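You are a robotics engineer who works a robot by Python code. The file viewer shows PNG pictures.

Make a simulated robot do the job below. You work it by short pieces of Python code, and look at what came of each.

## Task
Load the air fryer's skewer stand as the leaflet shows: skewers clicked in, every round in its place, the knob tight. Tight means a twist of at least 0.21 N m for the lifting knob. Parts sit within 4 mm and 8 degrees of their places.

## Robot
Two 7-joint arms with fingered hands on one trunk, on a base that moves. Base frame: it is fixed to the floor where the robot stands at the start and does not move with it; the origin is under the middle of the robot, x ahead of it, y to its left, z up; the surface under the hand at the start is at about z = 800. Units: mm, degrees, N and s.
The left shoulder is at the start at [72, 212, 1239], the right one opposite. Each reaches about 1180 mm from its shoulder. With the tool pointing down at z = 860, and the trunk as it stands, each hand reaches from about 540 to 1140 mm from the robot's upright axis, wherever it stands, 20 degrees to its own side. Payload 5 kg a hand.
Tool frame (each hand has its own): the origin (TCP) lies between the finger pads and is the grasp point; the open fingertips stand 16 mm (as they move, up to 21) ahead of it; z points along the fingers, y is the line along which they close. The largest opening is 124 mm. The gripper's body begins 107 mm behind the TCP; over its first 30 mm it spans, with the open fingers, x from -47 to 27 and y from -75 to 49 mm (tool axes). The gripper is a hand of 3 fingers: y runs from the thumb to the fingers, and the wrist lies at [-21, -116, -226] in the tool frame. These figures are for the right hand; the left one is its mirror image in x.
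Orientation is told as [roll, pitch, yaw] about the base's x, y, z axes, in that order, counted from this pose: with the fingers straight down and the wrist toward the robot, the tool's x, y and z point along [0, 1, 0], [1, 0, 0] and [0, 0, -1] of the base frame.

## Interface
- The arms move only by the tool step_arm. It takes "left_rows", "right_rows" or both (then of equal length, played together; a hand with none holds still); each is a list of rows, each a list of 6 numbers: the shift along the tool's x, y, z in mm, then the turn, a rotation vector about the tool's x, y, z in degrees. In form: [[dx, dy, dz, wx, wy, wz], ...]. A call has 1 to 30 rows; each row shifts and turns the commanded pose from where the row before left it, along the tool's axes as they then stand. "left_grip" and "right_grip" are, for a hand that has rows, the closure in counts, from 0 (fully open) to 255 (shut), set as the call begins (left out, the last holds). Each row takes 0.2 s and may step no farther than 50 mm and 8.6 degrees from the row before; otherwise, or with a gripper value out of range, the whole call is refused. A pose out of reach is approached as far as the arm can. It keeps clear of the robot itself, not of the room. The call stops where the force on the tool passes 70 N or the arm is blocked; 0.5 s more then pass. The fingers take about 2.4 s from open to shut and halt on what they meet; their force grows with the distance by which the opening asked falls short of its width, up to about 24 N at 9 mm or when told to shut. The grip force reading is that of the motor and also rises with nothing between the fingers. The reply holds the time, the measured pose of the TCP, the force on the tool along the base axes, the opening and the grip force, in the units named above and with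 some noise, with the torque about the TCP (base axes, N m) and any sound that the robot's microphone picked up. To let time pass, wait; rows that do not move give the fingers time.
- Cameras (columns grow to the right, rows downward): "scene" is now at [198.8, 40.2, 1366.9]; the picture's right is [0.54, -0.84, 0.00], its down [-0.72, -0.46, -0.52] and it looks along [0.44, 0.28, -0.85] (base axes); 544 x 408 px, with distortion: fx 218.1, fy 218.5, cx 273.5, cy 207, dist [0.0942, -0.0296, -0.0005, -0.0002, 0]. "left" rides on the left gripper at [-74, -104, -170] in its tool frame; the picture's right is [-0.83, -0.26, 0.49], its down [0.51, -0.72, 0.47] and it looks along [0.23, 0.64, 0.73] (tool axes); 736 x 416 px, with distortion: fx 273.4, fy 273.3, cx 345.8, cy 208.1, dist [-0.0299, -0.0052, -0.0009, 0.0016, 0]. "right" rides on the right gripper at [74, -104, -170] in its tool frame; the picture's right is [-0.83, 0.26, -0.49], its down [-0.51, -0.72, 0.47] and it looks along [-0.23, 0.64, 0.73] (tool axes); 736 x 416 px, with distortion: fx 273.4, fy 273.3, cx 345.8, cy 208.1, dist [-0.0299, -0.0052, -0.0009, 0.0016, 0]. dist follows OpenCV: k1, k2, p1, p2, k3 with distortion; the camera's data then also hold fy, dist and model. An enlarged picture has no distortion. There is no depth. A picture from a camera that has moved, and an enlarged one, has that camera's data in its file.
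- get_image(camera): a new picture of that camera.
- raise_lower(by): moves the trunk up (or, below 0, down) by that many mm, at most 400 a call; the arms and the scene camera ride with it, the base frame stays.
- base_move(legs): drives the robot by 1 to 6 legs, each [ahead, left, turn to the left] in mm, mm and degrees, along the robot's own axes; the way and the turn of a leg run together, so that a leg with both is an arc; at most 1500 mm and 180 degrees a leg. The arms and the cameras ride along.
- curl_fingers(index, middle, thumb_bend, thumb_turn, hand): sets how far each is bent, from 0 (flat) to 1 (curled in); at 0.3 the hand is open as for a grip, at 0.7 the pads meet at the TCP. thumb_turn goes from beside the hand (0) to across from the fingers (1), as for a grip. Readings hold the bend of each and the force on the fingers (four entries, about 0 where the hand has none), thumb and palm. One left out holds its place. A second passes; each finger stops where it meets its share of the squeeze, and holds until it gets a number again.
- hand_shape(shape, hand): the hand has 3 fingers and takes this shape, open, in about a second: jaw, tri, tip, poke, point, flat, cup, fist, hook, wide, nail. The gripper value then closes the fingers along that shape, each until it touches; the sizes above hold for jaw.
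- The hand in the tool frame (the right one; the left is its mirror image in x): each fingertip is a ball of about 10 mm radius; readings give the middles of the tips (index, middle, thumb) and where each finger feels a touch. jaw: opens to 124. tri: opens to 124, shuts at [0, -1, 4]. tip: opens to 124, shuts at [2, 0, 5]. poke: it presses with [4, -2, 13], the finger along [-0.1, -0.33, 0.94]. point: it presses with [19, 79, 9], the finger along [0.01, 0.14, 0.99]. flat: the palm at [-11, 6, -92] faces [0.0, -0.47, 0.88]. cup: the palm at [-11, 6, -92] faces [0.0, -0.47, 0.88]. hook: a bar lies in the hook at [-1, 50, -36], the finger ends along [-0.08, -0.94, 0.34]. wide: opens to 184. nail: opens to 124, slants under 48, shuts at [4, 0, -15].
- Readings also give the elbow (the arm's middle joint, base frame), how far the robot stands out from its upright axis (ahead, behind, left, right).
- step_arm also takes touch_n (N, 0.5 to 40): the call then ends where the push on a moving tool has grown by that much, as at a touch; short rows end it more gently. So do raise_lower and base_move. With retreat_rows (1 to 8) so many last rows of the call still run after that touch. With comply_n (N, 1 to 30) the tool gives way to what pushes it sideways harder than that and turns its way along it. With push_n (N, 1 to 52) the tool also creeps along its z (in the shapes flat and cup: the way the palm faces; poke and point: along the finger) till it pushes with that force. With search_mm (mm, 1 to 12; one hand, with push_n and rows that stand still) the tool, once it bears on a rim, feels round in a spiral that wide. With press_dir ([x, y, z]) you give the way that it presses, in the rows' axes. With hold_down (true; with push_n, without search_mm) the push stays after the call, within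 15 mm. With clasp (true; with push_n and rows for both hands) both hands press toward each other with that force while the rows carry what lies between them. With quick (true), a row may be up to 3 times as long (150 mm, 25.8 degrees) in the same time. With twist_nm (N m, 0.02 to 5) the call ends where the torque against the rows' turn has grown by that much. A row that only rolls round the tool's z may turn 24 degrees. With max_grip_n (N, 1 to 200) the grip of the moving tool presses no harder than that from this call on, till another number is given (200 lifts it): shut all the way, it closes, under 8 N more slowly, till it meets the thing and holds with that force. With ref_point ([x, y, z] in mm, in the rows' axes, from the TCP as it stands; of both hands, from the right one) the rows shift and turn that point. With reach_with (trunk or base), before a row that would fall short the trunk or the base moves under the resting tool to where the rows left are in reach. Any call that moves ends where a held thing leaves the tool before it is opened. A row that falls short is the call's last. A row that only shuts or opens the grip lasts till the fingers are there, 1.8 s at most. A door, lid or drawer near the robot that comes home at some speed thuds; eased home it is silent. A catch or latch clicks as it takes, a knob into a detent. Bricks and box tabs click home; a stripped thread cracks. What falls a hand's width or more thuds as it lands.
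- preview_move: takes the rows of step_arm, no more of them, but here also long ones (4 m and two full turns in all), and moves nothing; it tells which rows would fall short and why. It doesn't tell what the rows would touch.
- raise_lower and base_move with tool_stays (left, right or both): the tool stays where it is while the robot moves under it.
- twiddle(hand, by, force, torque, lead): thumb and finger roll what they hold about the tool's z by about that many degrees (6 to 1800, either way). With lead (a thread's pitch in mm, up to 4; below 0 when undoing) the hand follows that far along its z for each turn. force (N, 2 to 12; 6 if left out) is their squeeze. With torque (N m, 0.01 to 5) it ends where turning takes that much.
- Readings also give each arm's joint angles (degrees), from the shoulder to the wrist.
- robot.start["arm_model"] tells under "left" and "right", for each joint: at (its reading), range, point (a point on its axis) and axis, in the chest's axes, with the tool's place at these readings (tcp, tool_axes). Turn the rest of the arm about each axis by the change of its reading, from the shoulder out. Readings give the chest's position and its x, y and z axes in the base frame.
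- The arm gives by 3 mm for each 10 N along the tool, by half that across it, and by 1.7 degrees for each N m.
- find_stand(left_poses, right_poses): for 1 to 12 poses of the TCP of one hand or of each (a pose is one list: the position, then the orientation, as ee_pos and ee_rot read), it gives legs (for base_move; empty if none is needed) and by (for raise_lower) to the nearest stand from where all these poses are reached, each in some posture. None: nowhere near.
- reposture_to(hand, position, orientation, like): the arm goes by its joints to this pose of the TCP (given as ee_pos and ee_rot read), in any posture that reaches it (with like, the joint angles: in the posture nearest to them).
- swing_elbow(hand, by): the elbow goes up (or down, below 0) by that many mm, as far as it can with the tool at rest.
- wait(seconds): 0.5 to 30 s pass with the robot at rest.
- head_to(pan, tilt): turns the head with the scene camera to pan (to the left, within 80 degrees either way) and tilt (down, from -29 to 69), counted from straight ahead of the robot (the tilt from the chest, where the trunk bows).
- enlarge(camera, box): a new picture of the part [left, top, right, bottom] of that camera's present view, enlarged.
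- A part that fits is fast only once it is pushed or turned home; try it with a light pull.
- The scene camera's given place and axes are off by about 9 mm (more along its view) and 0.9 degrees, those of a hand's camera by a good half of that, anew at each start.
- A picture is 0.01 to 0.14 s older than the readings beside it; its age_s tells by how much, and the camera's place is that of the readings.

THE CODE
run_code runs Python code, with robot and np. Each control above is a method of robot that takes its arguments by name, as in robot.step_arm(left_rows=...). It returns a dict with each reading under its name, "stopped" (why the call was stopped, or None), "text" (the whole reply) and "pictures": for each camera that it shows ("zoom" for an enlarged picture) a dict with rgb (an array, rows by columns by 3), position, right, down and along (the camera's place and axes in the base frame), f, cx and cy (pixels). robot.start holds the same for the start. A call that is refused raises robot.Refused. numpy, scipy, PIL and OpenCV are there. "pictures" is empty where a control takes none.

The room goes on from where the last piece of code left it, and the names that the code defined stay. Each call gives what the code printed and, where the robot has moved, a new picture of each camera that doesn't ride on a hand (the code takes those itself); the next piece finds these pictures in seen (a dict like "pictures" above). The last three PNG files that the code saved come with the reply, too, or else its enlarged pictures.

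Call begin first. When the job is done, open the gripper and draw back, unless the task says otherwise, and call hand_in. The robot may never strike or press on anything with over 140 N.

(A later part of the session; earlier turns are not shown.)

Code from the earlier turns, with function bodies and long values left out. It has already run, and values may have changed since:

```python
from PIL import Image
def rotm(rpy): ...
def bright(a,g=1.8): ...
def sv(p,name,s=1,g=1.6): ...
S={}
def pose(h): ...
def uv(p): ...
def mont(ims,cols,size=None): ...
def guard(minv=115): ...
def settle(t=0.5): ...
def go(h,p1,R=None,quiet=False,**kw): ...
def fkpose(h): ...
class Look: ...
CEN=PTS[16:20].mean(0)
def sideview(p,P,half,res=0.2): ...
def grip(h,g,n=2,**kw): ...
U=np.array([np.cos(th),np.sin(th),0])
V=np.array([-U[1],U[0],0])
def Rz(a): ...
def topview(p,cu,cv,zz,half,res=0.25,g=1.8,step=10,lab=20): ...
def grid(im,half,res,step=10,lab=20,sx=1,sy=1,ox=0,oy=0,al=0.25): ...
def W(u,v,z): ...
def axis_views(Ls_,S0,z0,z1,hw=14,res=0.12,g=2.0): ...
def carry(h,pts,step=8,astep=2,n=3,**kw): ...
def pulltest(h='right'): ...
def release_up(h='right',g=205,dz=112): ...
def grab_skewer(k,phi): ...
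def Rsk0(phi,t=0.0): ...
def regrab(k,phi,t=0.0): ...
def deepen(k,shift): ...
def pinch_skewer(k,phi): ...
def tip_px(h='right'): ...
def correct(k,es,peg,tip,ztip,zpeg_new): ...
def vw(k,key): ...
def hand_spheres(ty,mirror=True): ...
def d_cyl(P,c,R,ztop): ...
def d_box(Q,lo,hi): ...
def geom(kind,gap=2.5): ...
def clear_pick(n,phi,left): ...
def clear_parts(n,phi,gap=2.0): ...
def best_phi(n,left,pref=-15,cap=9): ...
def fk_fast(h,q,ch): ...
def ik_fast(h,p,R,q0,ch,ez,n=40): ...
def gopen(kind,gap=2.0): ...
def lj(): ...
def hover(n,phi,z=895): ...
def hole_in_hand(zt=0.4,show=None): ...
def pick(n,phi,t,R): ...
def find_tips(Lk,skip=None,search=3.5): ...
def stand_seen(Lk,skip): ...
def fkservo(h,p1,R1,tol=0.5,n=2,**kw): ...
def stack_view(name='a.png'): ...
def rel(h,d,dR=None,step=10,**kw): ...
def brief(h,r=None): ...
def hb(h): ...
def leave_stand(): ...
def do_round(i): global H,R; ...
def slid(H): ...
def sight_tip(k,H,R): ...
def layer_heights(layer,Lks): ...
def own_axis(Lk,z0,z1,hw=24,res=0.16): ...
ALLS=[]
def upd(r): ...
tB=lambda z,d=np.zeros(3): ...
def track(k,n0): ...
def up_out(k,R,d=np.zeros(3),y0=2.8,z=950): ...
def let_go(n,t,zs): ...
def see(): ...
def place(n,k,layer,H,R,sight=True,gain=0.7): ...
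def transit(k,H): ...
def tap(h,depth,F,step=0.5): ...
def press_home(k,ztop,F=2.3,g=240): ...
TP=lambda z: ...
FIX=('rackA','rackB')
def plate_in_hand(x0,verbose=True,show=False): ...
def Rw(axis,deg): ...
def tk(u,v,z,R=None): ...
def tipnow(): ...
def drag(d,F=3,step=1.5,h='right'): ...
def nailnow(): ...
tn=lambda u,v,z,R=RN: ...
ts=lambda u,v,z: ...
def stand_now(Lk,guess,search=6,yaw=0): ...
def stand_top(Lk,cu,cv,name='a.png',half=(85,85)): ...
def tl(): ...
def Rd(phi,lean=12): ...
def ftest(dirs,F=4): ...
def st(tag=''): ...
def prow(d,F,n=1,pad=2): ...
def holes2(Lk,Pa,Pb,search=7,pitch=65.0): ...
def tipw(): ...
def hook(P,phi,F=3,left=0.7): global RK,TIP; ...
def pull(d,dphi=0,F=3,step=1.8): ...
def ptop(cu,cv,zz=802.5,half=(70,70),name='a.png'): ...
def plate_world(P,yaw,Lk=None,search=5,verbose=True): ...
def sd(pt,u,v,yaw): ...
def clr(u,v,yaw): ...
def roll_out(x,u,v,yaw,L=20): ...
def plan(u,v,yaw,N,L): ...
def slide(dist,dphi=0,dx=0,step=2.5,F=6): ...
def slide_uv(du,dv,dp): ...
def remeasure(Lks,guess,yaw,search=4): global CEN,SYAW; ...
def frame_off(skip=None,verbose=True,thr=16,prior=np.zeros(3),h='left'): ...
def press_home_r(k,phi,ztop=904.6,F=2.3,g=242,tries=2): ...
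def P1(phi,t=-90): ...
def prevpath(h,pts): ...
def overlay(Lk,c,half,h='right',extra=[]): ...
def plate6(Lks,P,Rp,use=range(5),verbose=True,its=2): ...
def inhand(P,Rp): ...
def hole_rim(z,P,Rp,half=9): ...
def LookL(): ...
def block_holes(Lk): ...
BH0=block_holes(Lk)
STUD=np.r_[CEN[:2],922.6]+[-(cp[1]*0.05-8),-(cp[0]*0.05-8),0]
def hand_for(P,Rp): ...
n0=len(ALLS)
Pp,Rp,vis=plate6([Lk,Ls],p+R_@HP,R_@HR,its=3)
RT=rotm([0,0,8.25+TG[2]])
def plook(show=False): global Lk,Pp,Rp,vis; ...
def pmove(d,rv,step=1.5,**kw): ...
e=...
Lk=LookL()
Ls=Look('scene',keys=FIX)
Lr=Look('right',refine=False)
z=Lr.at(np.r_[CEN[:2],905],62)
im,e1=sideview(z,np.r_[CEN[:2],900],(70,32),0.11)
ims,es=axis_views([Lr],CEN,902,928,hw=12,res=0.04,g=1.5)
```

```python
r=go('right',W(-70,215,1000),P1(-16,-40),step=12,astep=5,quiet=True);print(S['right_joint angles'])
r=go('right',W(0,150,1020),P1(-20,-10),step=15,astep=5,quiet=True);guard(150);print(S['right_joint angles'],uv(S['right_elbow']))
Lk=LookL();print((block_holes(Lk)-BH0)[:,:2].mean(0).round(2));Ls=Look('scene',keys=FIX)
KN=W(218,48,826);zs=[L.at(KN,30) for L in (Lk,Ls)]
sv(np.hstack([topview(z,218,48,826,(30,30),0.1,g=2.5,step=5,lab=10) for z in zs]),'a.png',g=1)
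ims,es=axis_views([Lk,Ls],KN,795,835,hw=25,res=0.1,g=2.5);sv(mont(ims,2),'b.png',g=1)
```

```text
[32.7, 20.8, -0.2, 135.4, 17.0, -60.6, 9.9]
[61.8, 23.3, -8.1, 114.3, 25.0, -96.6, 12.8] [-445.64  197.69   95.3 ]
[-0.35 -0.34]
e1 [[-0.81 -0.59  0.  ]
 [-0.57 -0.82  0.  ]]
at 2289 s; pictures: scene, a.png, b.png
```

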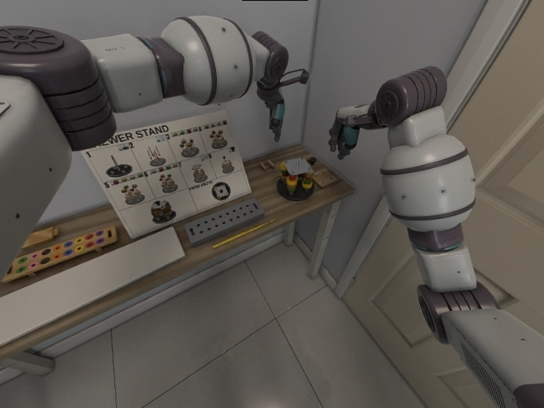

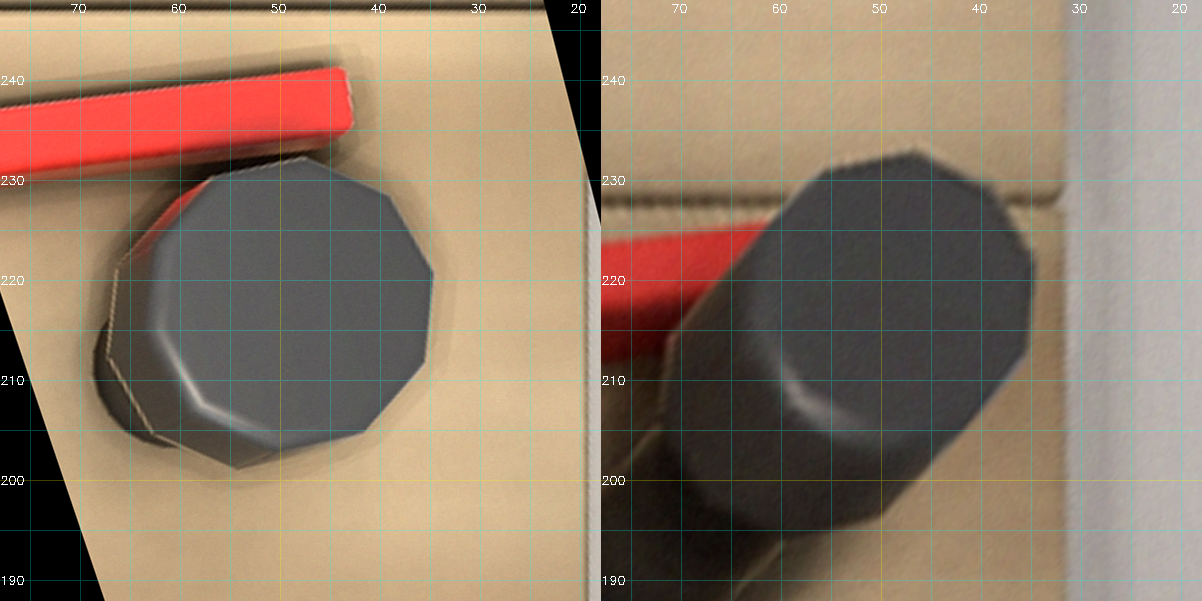

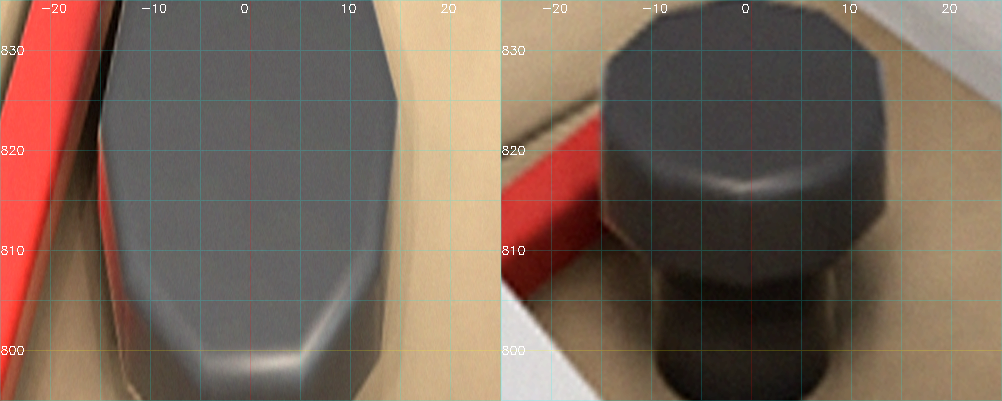

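```python
n0=len(ALLS)
r=go('left',W(120,420,1020),rotm([0,0,8.25-55]),step=15,astep=5,quiet=True)
RLO=P1(-58,-62);r=go('left',W(60,440,985),RLO,step=10,astep=4,quiet=True);settle();lj();print(uv(S['left_elbow']))
KN=W(217.8,49.2,825.6);RKN=rotm([0,0,8.25-24.5]);tkn=lambda z:np.r_[KN[:2],z]-RKN@[0,1.3,0]
upd(robot.swing_elbow(hand='right',by=60));guard(150)
r=go('right',W(200,75,1000),RKN,step=15,astep=5,quiet=True,grip=180);guard(140)
r=go('right',tkn(880),RKN,step=8,quiet=True,touch_n=3);r=rel('right',tkn(852)-fkpose('right')[0],step=4,touch_n=3,quiet=True);settle()
print(uv(S['right_elbow']),S['right_joint angles'],S['right_fingertips'],ALLS[n0:])
Lr=Look('right',refine=False);Ll=Look('left',keys=FIX,verbose=True);Ls=Look('scene',keys=FIX)
sv(mont([Lr.full['rgb'],Ll.full['rgb'],Ls.at(KN+[0,0,40],90)['rgb']],2),'b.png',1,1.5)
sv(topview(Lr.at(KN,30),218,49,825.6,(30,30),0.1,g=2.5,step=5,lab=10),'a.png',g=1);print(uv(fkpose('right')[0]+RKN@[0,1.3,0]))
```

```text
joints [72.3, 54.9, -72.6, 123.5, -52.7, -35.0, 109.4] elbow [ -79. 1106.  235.]
[ -78.86 1106.37  235.1 ]
elbow swung 121.46882640874206 -> 235.71702198839733
[-300.71  239.73  184.6 ] [79.9, 11.3, -14.0, 56.6, 15.8, -69.8, 4.2] [[13.2, 28.5, 5.2], [-12.5, 28.2, 5.4], [0.5, -28.7, 3.4]] []
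left no landmarks
[217.29  47.75  53.77]
at 2310 s; pictures: scene, b.png, a.png
```

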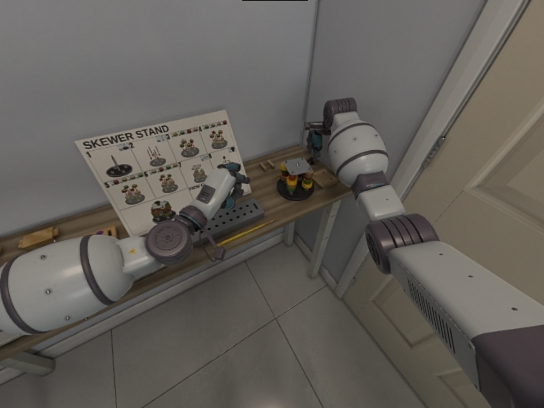

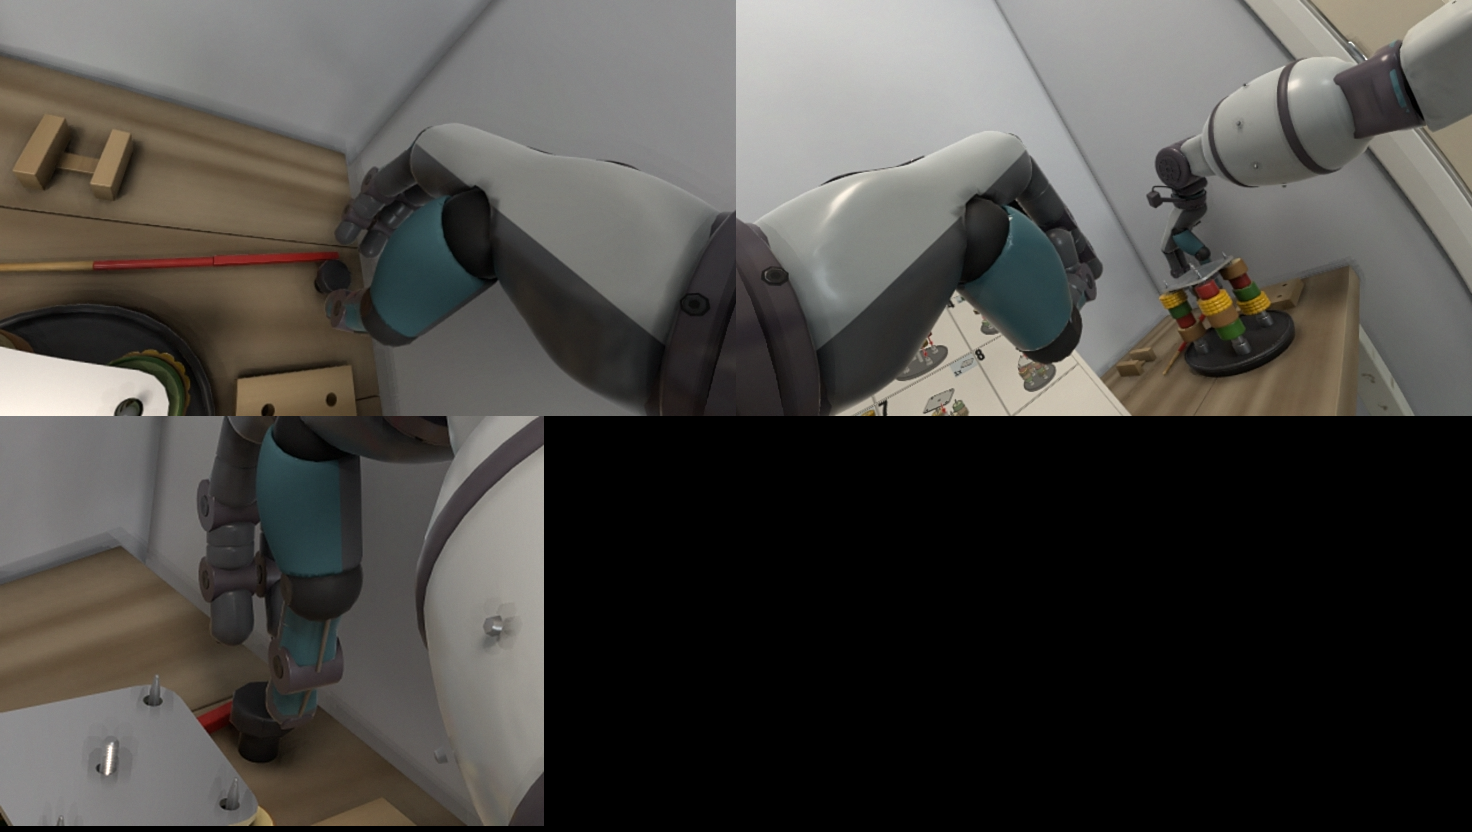

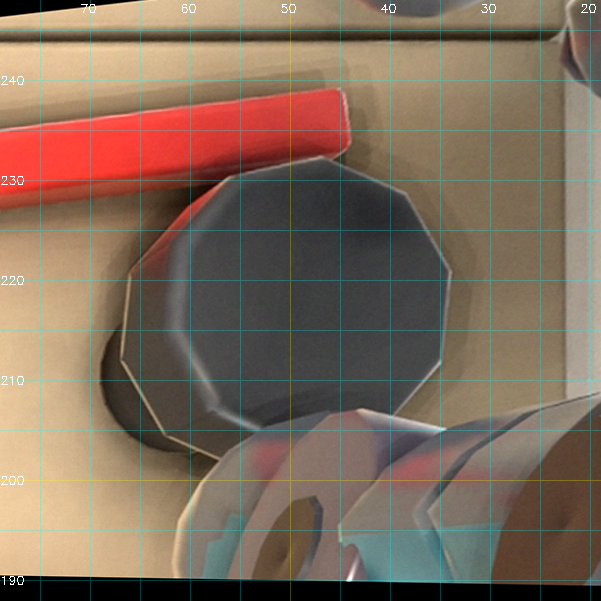

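```python
import inspect
r=settle()
print(r['text'])
a=robot.get_image(camera='right')['pictures']['right'];b=robot.get_image(camera='left')['pictures']['left'];c=robot.get_image(camera='scene')['pictures']['scene']
sv(a,'a.png',1.5);sv(b,'b.png',1.5);sv(c,'c.png',2)
print(uv(pose('right')[0]),uv(S['right_elbow']))
```

```text
t: 2310.3
left_ee_pos: [433.4, 202.2, 984.5]
left_ee_rot: [-0.5, -61.9, -49.5]
left_wrist_force: [0.7, -0.7, -0.5]
left_mean force: [-0.1, 0.21, -0.1]
left_wrist_torque: [0.04, 0.0, 0.03]
left_grip_width: 0.0
left_finger_force: 0.1
left_shape: poke
left_bend: [0.71, 0.93, 1.0, 1.0]
left_finger forces: [0.0, 0.0, 0.1, 0.0, 0.1, 0.1]
left_fingertips: [[-4.1, 0.6, 4.3], [12.6, -4.7, -57.0], [-8.2, -3.6, -50.0]]
left_joint angles: [72.3, 54.9, -72.6, 123.5, -52.6, -35.0, 109.4]
left_elbow: [201.4, 842.0, 1033.6]
right_ee_pos: [646.4, -162.3, 853.1]
right_ee_rot: [-0.1, -0.3, -16.1]
right_wrist_force: [-0.5, 0.1, -0.8]
right_mean force: [-0.44, -0.32, -0.62]
right_wrist_torque: [-0.01, 0.02, -0.03]
right_grip_width: 36.4
right_finger_force: 0.1
right_shape: tri
right_bend: [0.58, 0.58, 0.58, 1.0]
right_finger forces: [0.0, 0.0, 0.1, 0.1, 0.0, 0.1]
right_fingertips: [[13.2, 28.5, 5.2], [-12.5, 28.2, 5.4], [0.5, -28.7, 3.4]]
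right_joint angles: [79.9, 11.3, -14.0, 56.6, 15.8, -69.8, 4.2]
right_elbow: [106.2, -47.5, 983.1]
trunk travel left (down, up): [-433.0, 131.0]
robot x, y, heading: [-254.1, 373.1, -17.2]
stands out: [1092.0, 260.0, 667.0, 372.0]
chest position: [-200.7, 355.6, 1247.2]
chest axes: [[0.8494, -0.263, -0.4575], [0.2957, 0.9553, 0.0], [0.437, -0.1353, 0.8892]]
head pan, tilt: [-5.1, 46.9]
[217.42  48.6   54.6 ] [-300.71  239.73  184.6 ]
at 2310 s; pictures: scene, a.png, b.png, c.png
```

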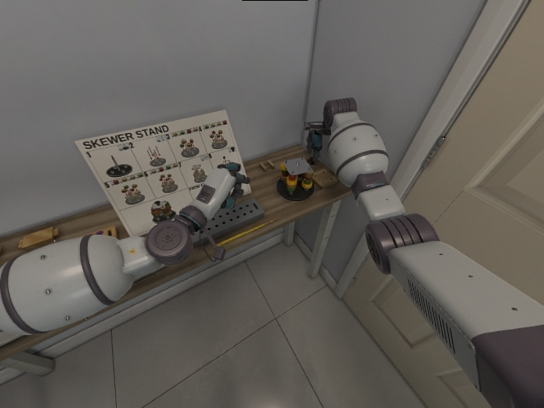

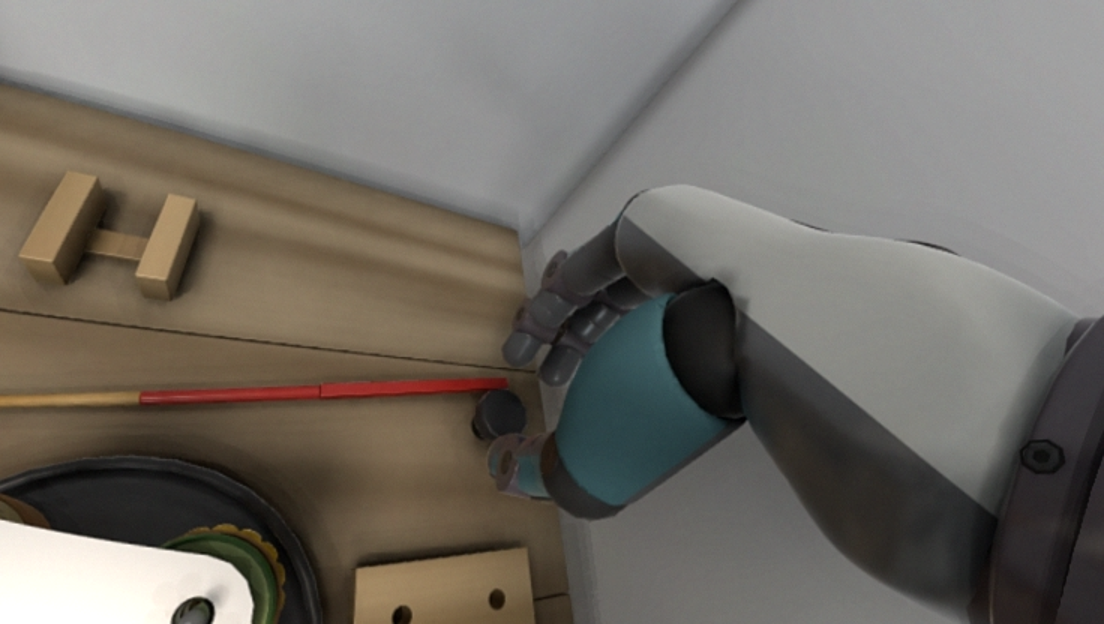

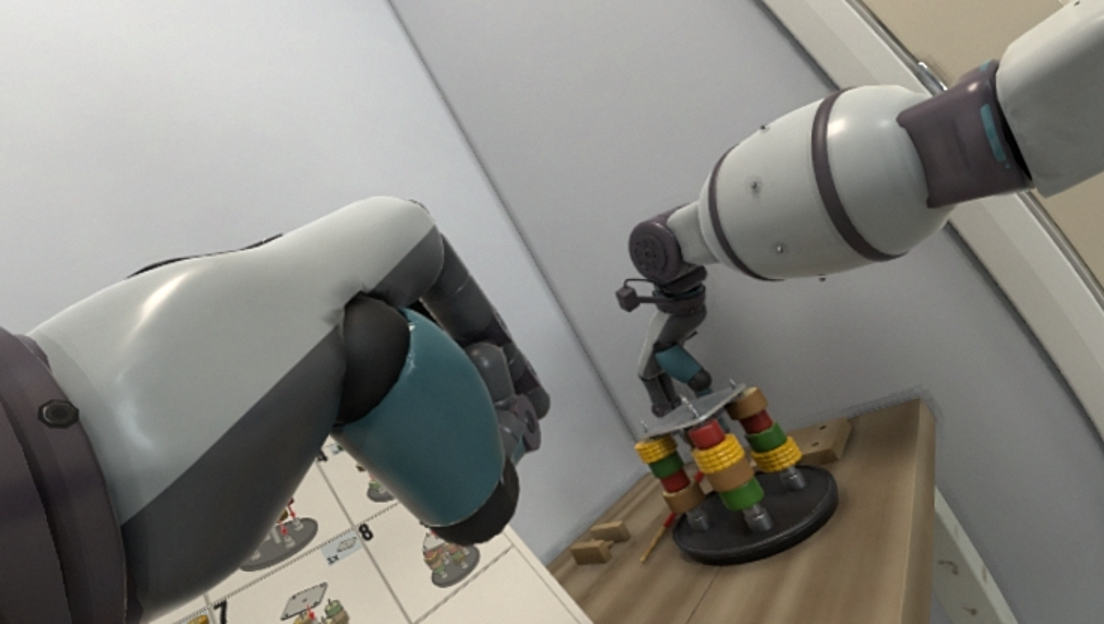

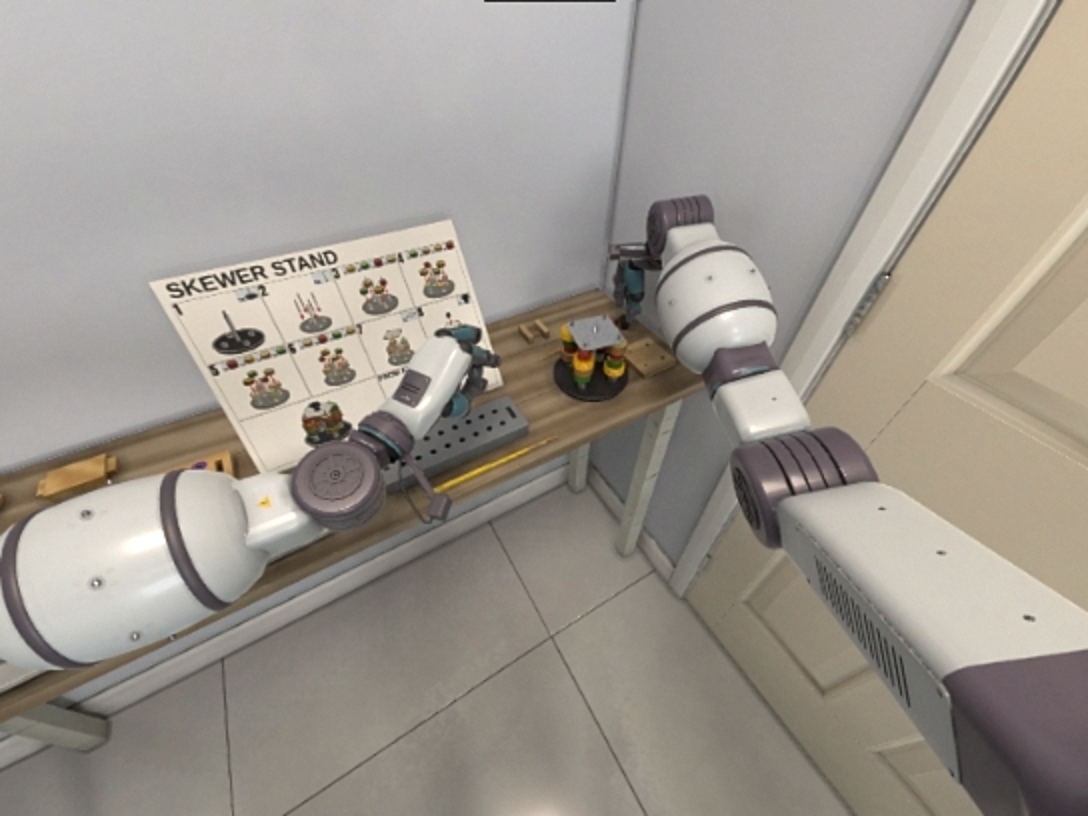

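```python
n0=len(ALLS)
go('right',tkn(836),RKN,step=4,touch_n=3)
p,R=pose('right');print(uv(p+R@[0,1.3,0]),uv(tkn(836)+RKN@[0,1.3,0]))
go('right',tkn(824.5),RKN,step=2,touch_n=3)
settle();p,R=pose('right');print(uv(p+R@[0,1.3,0]));hb('right')
Lk=Look('right',refine=False)
z=Lk.at([KN],38)
sv(z,'a.png',1.5,2.2)
print(ALLS[n0:])
```

```text
right t 2311.8 [646.0, -159.9, 837.0] [0.2, -0.1, -16.1] F [0.2, -0.2, 0.0] stop  
[218.56  50.5   38.5 ] [217.8  49.2  37.5]
  right t 2313.6 [646.4, -162.7, 824.1] [0.2, -0.1, -16.1] F [0.1, -0.2, 0.8] stop  
[218.57  47.77  25.5 ]
  w 36.5 ff 0.1 f [0.7, 0.0, 0.1] touch [[10.3, 29.1, 16.6], None, None]
[]
at 2314 s; pictures: scene, a.png
```

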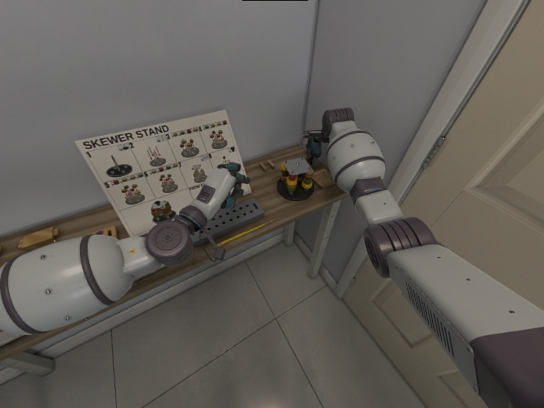

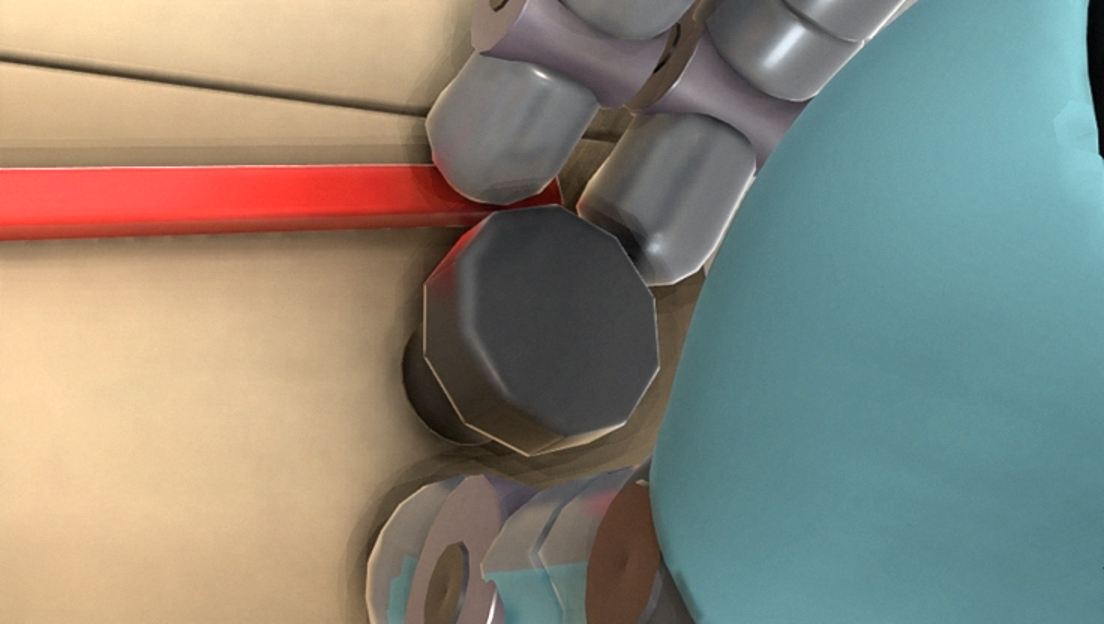

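```python
rel('right',np.array([0,0,1.4])+V*0.7-U*0.6,step=1)
settle();p,R=pose('right');print(uv(p+R@[0,1.3,0]));hb('right')
r=grip('right',255,n=8,max_grip_n=8)
settle();brief('right');hb('right');print(S['right_fingertips'])
Lk=Look('right',refine=False)
z=Lk.at([KN],38)
sv(z,'a.png',1.5,2.2)
print(ALLS[n0:])
```

```text
right t 2315.0 [644.5, -162.1, 825.0] [0.1, -0.1, -16.1] F [-0.2, 0.5, -0.4] stop  
[216.64  48.45  26.4 ]
  w 36.5 ff 0.1 f [0.0, 0.0, 0.1] touch None
  right t 2318.5 [644.4, -162.2, 824.8] [0.1, -0.1, -16.1] F [-0.1, -0.3, -0.2] stop  
  w 22.0 ff 8.1 f [3.2, 2.5, 6.3] touch [[9.1, 12.5, 5.9], [-8.8, 14.8, 4.9], [-1.7, -13.2, 3.9]]
[[12.7, 19.9, 4.5], [-13.0, 21.1, 4.6], [-0.2, -21.1, 3.6]]
[]
at 2319 s; pictures: scene, a.png
```

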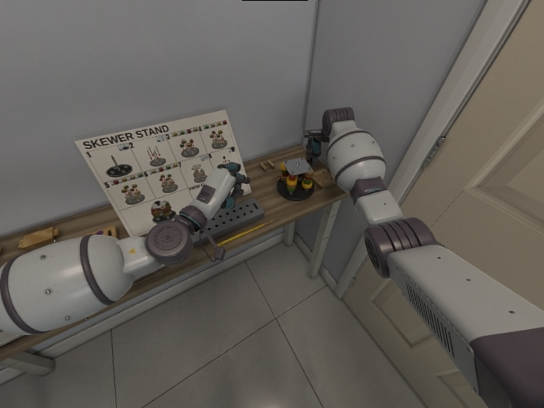

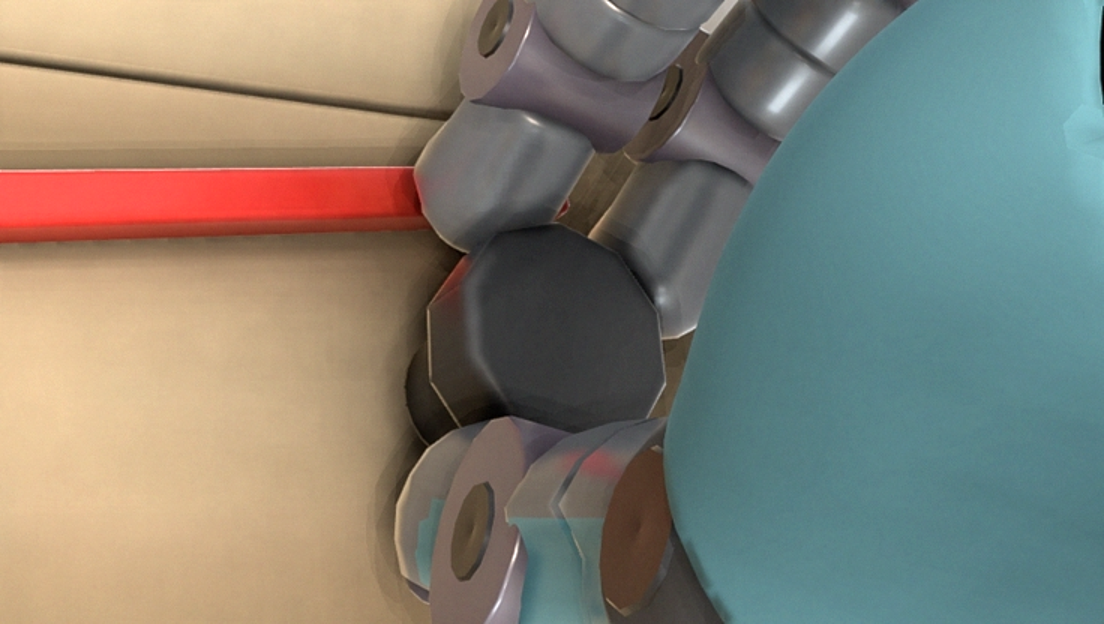

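```python
p,R=pose('right')
Lk0=Look('right',refine=False);z0=Lk0.tool([[0,1.3,10]],30) if False else None
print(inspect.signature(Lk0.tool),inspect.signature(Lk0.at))
rel('right',[0,0,16],step=4)
hb('right')
p,R=pose('right')
ok=carry('right',[(p+[0,0,120],R)],step=10)
settle();hb('right');brief('right');print(ok,uv(S['right_elbow']))
p,R=pose('right')
Lk=Look('right',refine=False)
z=Lk.at([p+R@[0,1.3,10]],32)
Ll=Look('left',refine=False)
zl=Ll.at([p+R@[0,1.3,10]],40)
sv(z,'a.png',1.5,2.2);sv(zl,'b.png',1.5,1.8)
```

```text
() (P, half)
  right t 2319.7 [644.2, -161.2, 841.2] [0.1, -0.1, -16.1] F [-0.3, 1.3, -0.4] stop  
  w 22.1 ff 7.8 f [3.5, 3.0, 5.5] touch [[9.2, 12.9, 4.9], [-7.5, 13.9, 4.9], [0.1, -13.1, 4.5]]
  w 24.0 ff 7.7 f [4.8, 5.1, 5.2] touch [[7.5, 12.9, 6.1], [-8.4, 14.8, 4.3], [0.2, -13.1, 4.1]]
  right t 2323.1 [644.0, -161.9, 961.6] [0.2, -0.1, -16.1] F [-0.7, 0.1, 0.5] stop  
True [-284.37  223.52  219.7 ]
at 2323 s; pictures: scene, a.png, b.png
```

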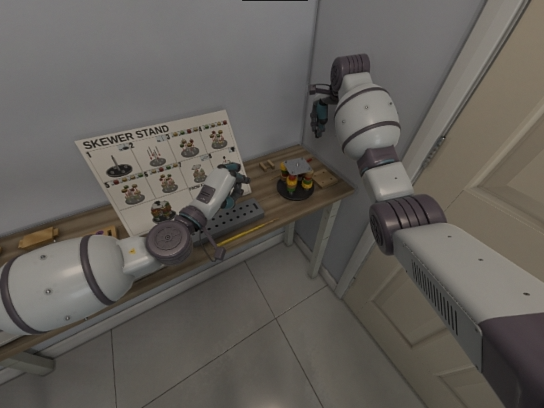

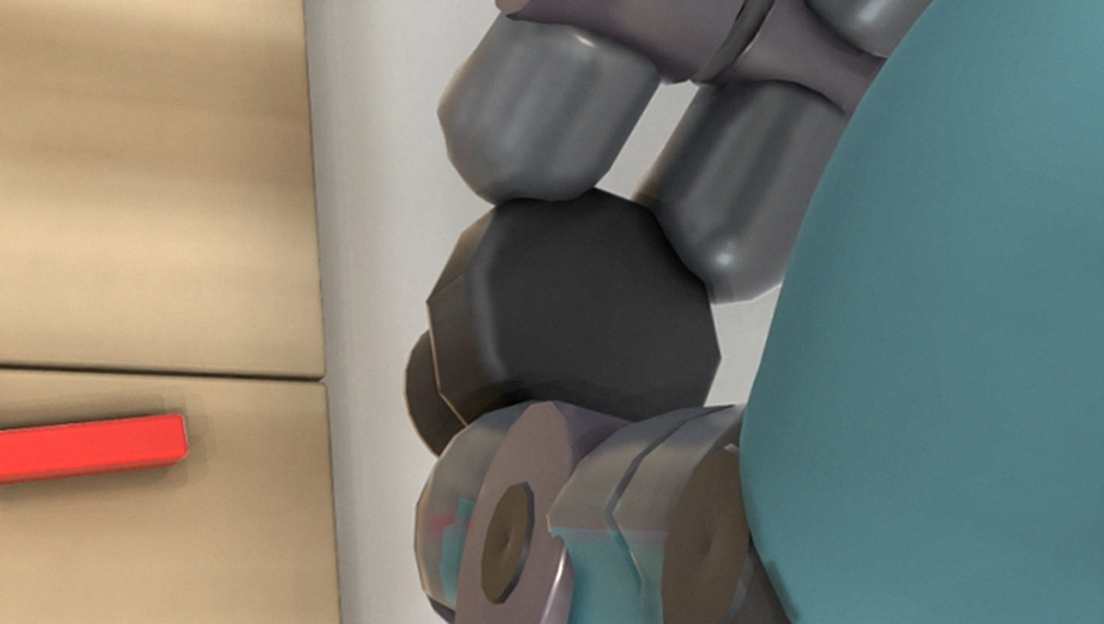

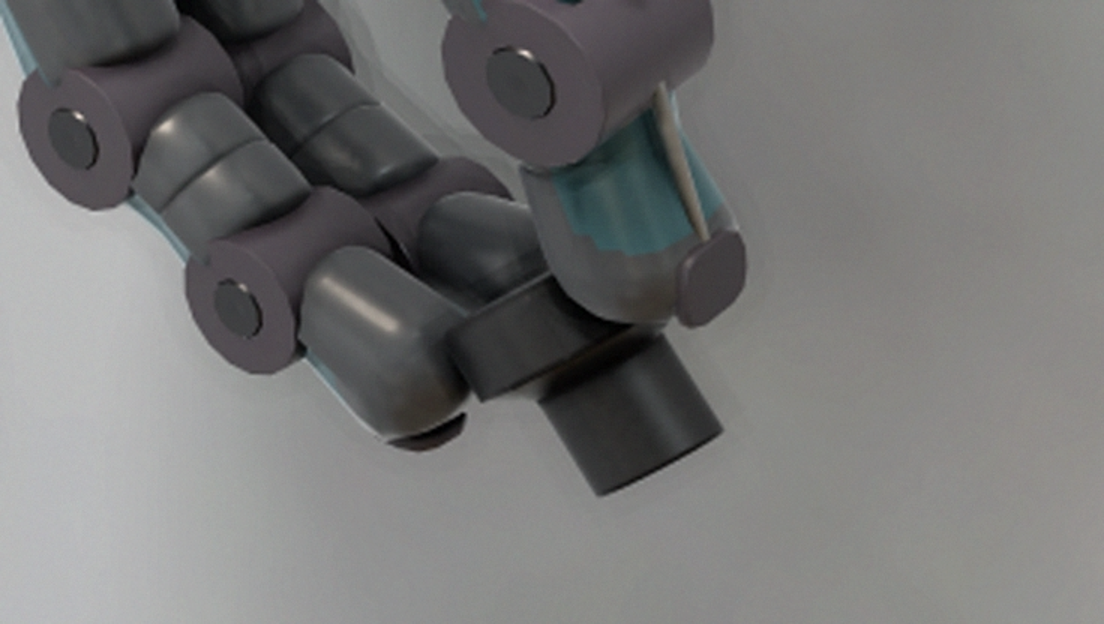

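```python
print('left cam',uv(Ll.full['position']),'stud',uv(STUD),STUD)
KA=np.array([0,1.8,0.])
def kpose(z,phi,off=np.zeros(3)):
    R=rotm([0,0,8.25+phi]);return np.r_[STUD[:2],z]+off-R@KA,R
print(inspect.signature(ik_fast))
prevpath('right',[kpose(965,-24.5),kpose(965,20),kpose(965,60)])
prevpath('right',[kpose(965,-24.5),kpose(965,-60),kpose(965,-100)])
print(robot.start['arm_model']['right'])
```

```text
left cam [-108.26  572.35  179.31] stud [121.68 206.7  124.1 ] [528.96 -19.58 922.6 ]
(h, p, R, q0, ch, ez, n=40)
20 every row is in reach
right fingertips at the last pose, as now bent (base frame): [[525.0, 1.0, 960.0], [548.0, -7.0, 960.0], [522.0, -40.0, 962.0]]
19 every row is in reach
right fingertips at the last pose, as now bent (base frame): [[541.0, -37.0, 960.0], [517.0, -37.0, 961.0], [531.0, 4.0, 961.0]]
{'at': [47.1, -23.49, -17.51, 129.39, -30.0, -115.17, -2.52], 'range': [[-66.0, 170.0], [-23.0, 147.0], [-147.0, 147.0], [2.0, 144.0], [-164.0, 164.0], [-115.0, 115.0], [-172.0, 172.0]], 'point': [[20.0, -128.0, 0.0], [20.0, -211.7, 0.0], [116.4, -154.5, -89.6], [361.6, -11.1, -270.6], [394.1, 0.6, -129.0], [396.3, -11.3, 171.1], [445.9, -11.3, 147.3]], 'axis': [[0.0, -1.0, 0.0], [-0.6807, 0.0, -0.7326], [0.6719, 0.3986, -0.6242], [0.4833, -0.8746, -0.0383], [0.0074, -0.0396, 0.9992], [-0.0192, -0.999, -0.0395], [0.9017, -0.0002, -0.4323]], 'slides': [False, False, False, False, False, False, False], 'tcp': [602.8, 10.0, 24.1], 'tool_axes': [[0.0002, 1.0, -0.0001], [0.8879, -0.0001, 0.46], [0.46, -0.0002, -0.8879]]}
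at 2323 s; pictures: scene
```

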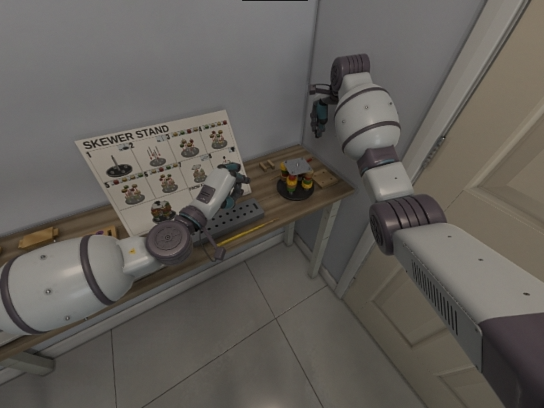

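```python
p,R=pose('right')
grip('right',255,n=2,max_grip_n=10)
ok=carry('right',[(p+[0,0,12],R),kpose(974,-24.5)],step=10)
print(ok,uv(S['right_elbow']))
for ph in (0,25,50):
    ok=ok and carry('right',[kpose(974,ph)],step=10,astep=4)
    print(ph,uv(S['right_elbow']),S['right_joint angles']);guard(135)
ok=ok and carry('right',[kpose(965,50)],step=3)
settle();hb('right');brief('right')
Lr=Look('right',refine=False);Ll=Look('left',refine=False)
ims,es=axis_views([Ll,Lr],STUD,905,970,hw=26,res=0.1)
Image.fromarray(mont(ims,2)).save('a.png')
sv(Lr.full,'b.png',1.5)
```

```text
True [-345.14  242.03  133.3 ]
0 [-353.59  217.89  142.9 ] [73.1, 16.6, -18.1, 91.3, 33.5, -92.9, -2.0]
25 [-346.6   200.61  165.2 ] [76.1, 18.1, -17.6, 84.1, 50.3, -93.0, -25.6]
50 [-321.84  193.69  198.4 ] [81.6, 17.6, -19.5, 72.9, 62.9, -99.1, -49.3]
  w 21.3 ff 10.0 f [4.2, 3.2, 6.8] touch [[6.9, 11.9, 4.8], [-7.7, 13.0, 5.0], [0.9, -12.1, 4.2]]
  right t 2335.4 [529.6, -21.8, 965.9] [0.1, 0.3, 58.2] F [0.5, 0.5, -0.5] stop  
e1 [[-0.76 -0.65  0.  ]
 [ 0.38 -0.93  0.  ]]
at 2335 s; pictures: scene, a.png, b.png
```

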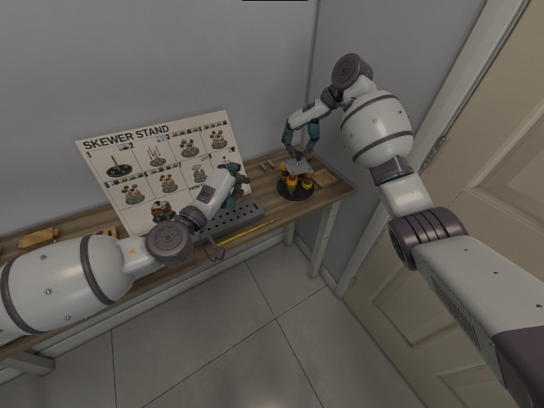

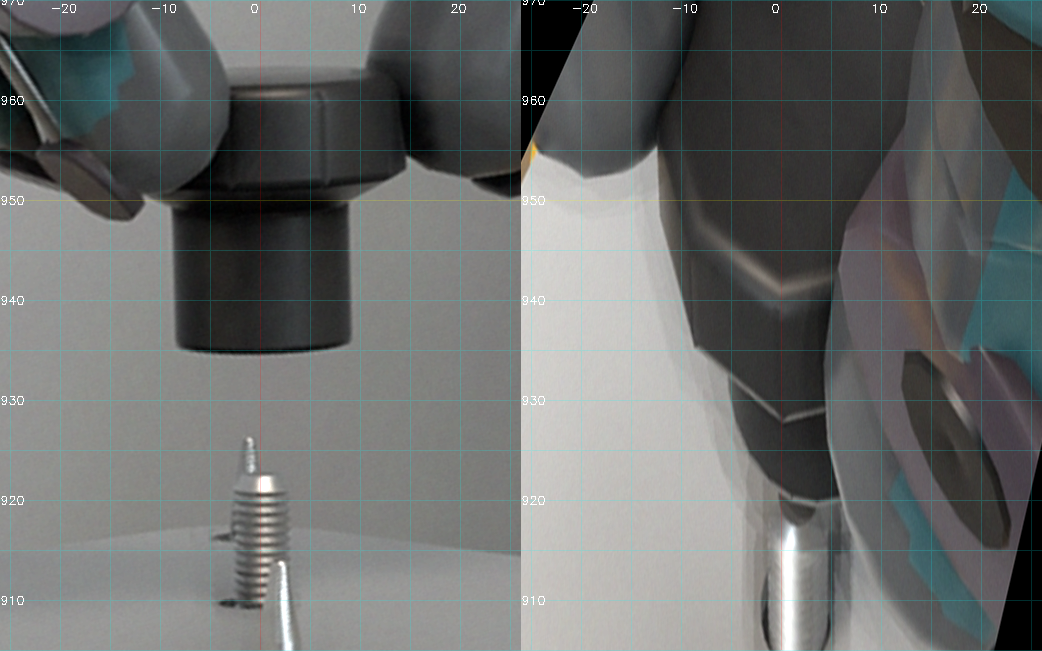

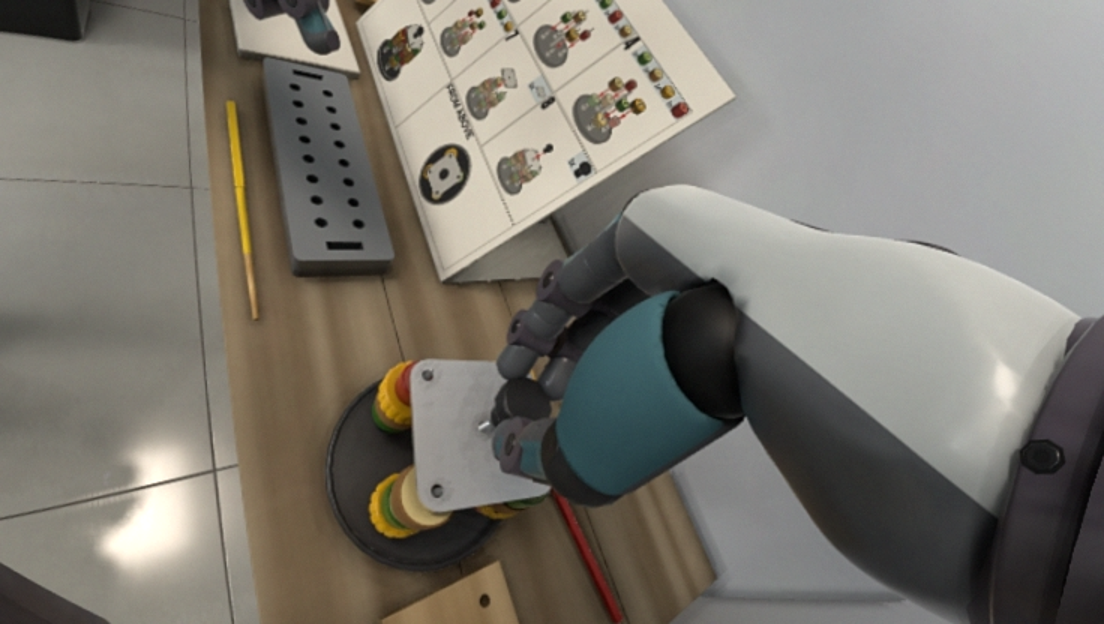

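```python
cu,cv_=uv(STUD)[:2]
z=Lr.at([[STUD[0],STUD[1],908],[STUD[0],STUD[1],960]],18)
ims=[]
for zz in (935.5,922.5,908.7):
    im=topview(z,cu,cv_,zz,14,res=0.06,g=2.4,step=2,lab=4);ims.append(im)
Image.fromarray(mont(ims,3)).save('a.png')
d,T=frame_off(h='right')
print(uv(Lr.full['position']))
```

```text
tips {'FL': ([-0.3, -2.3], 15), 'BL': ([1.9, -3.5], 29), 'BR': ([-3.3, -1.1], 7), 'FR': ([-0.4, -1.7], 18)} -> (array([-0.41, -1.69, -0.02]), 1)
[ -0.02 176.18 335.17]
at 2335 s; pictures: a.png
```

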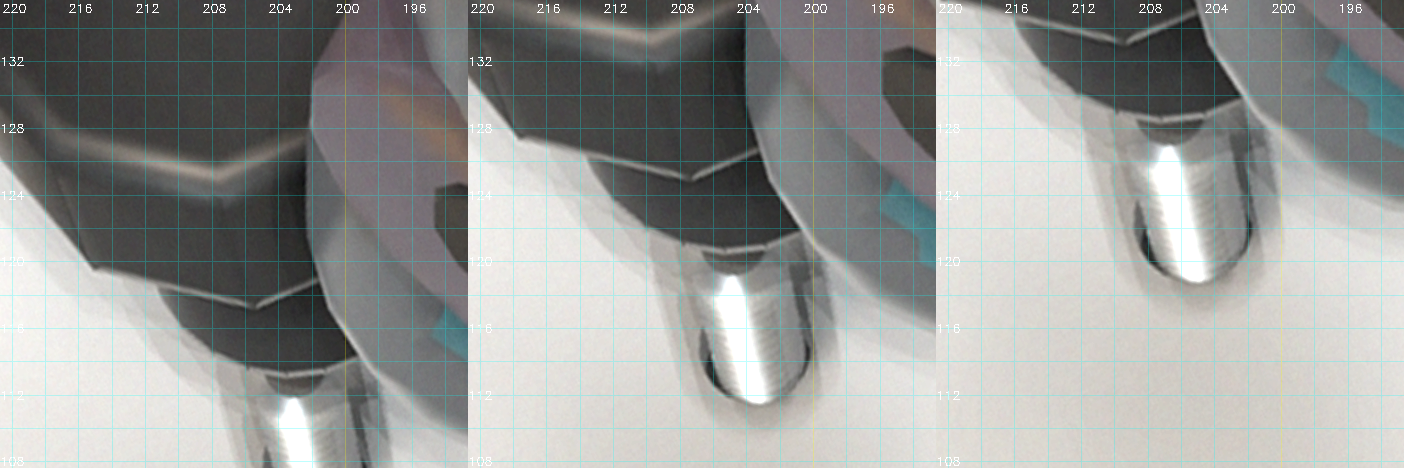

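```python
p,R=pose('right');pf,_=fkpose('right');print(uv(p),uv(pf))
PK0=p.copy();PF0=pf.copy()
tgt=p-0.8*U+1.9*V+[0,0,-10]
go('right',tgt,R,step=2,touch_n=3)
settle();pf2,_=fkpose('right');p2,_=pose('right');print('moved',uv(pf2)-uv(pf),uv(p2)-uv(p));hb('right')
Lr=Look('right',refine=False);Ll=Look('left',refine=False)
ims,es=axis_views([Ll],STUD,905,965,hw=26,res=0.1)
z=Lr.at([[STUD[0],STUD[1],908],[STUD[0],STUD[1],960]],18)
ims+=[topview(z,cu,cv_,zz,14,res=0.06,g=2.4,step=2,lab=4) for zz in (925.5,908.7)]
Image.fromarray(mont(ims,3)).save('a.png')
```

```text
[121.99 204.41 167.4 ] [121.01 203.62 166.73]
  right t 2337.0 [528.2, -20.5, 954.6] [0.1, 0.3, 58.2] F [0.0, -0.3, -0.4] stop  
moved [-0.69  2.12 -9.44] [ -1.13   1.28 -10.9 ]
  w 20.8 ff 9.7 f [3.8, 3.6, 6.9] touch [[8.2, 11.6, 6.0], [-7.8, 14.6, 5.0], [-0.5, -11.6, 4.2]]
e1 [[-0.76 -0.65  0.  ]]
at 2338 s; pictures: scene, a.png
```

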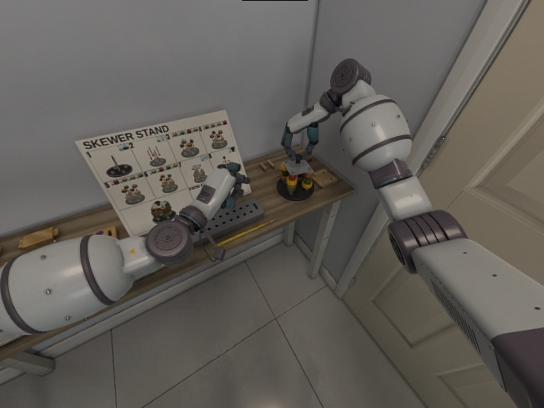

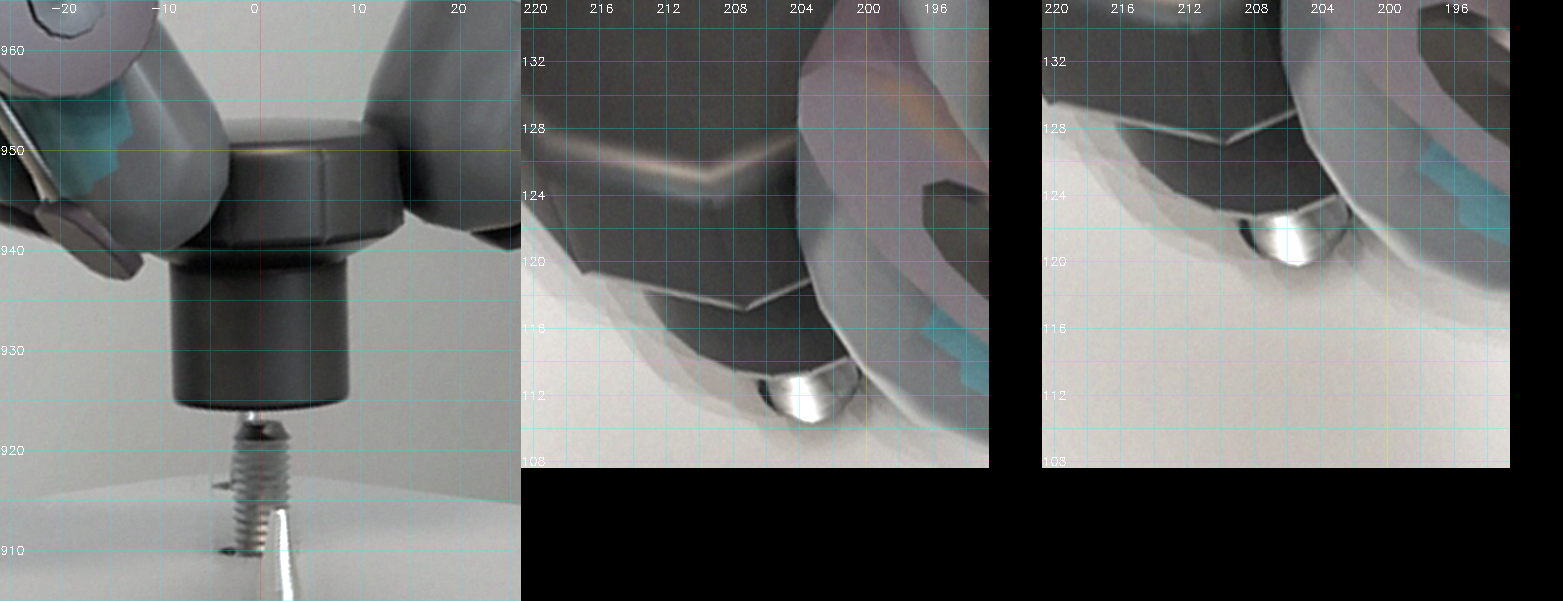

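```python
n0=len(ALLS)
r=upd(robot.step_arm(right_rows=[[0,0,0.5,0,0,0]]*16,touch_n=1.6))
brief('right',r);settle();print(S['right_mean force'],uv(fkpose('right')[0])-uv(pf2));hb('right')
def kview(name='a.png',z0=900,z1=960):
    Ll=Look('left',refine=False)
    ims,es=axis_views([Ll],STUD,z0,z1,hw=26,res=0.08)
    Image.fromarray(ims[0]).save(name);return ims[0]
kview();print(ALLS[n0:])
```

```text
right t 2340.9 [528.2, -19.3, 948.1] [0.1, 0.3, 58.2] F [-0.4, 0.6, -0.6] stop  
[0.19, -0.06, -0.12] [-0.01  0.1  -8.39]
  w 20.8 ff 9.9 f [6.1, 5.3, 7.5] touch [[7.7, 12.3, 5.3], [-8.1, 14.3, 5.4], [-0.2, -13.8, 3.9]]
e1 [[-0.76 -0.65  0.  ]]
[]
at 2341 s; pictures: scene, a.png
```

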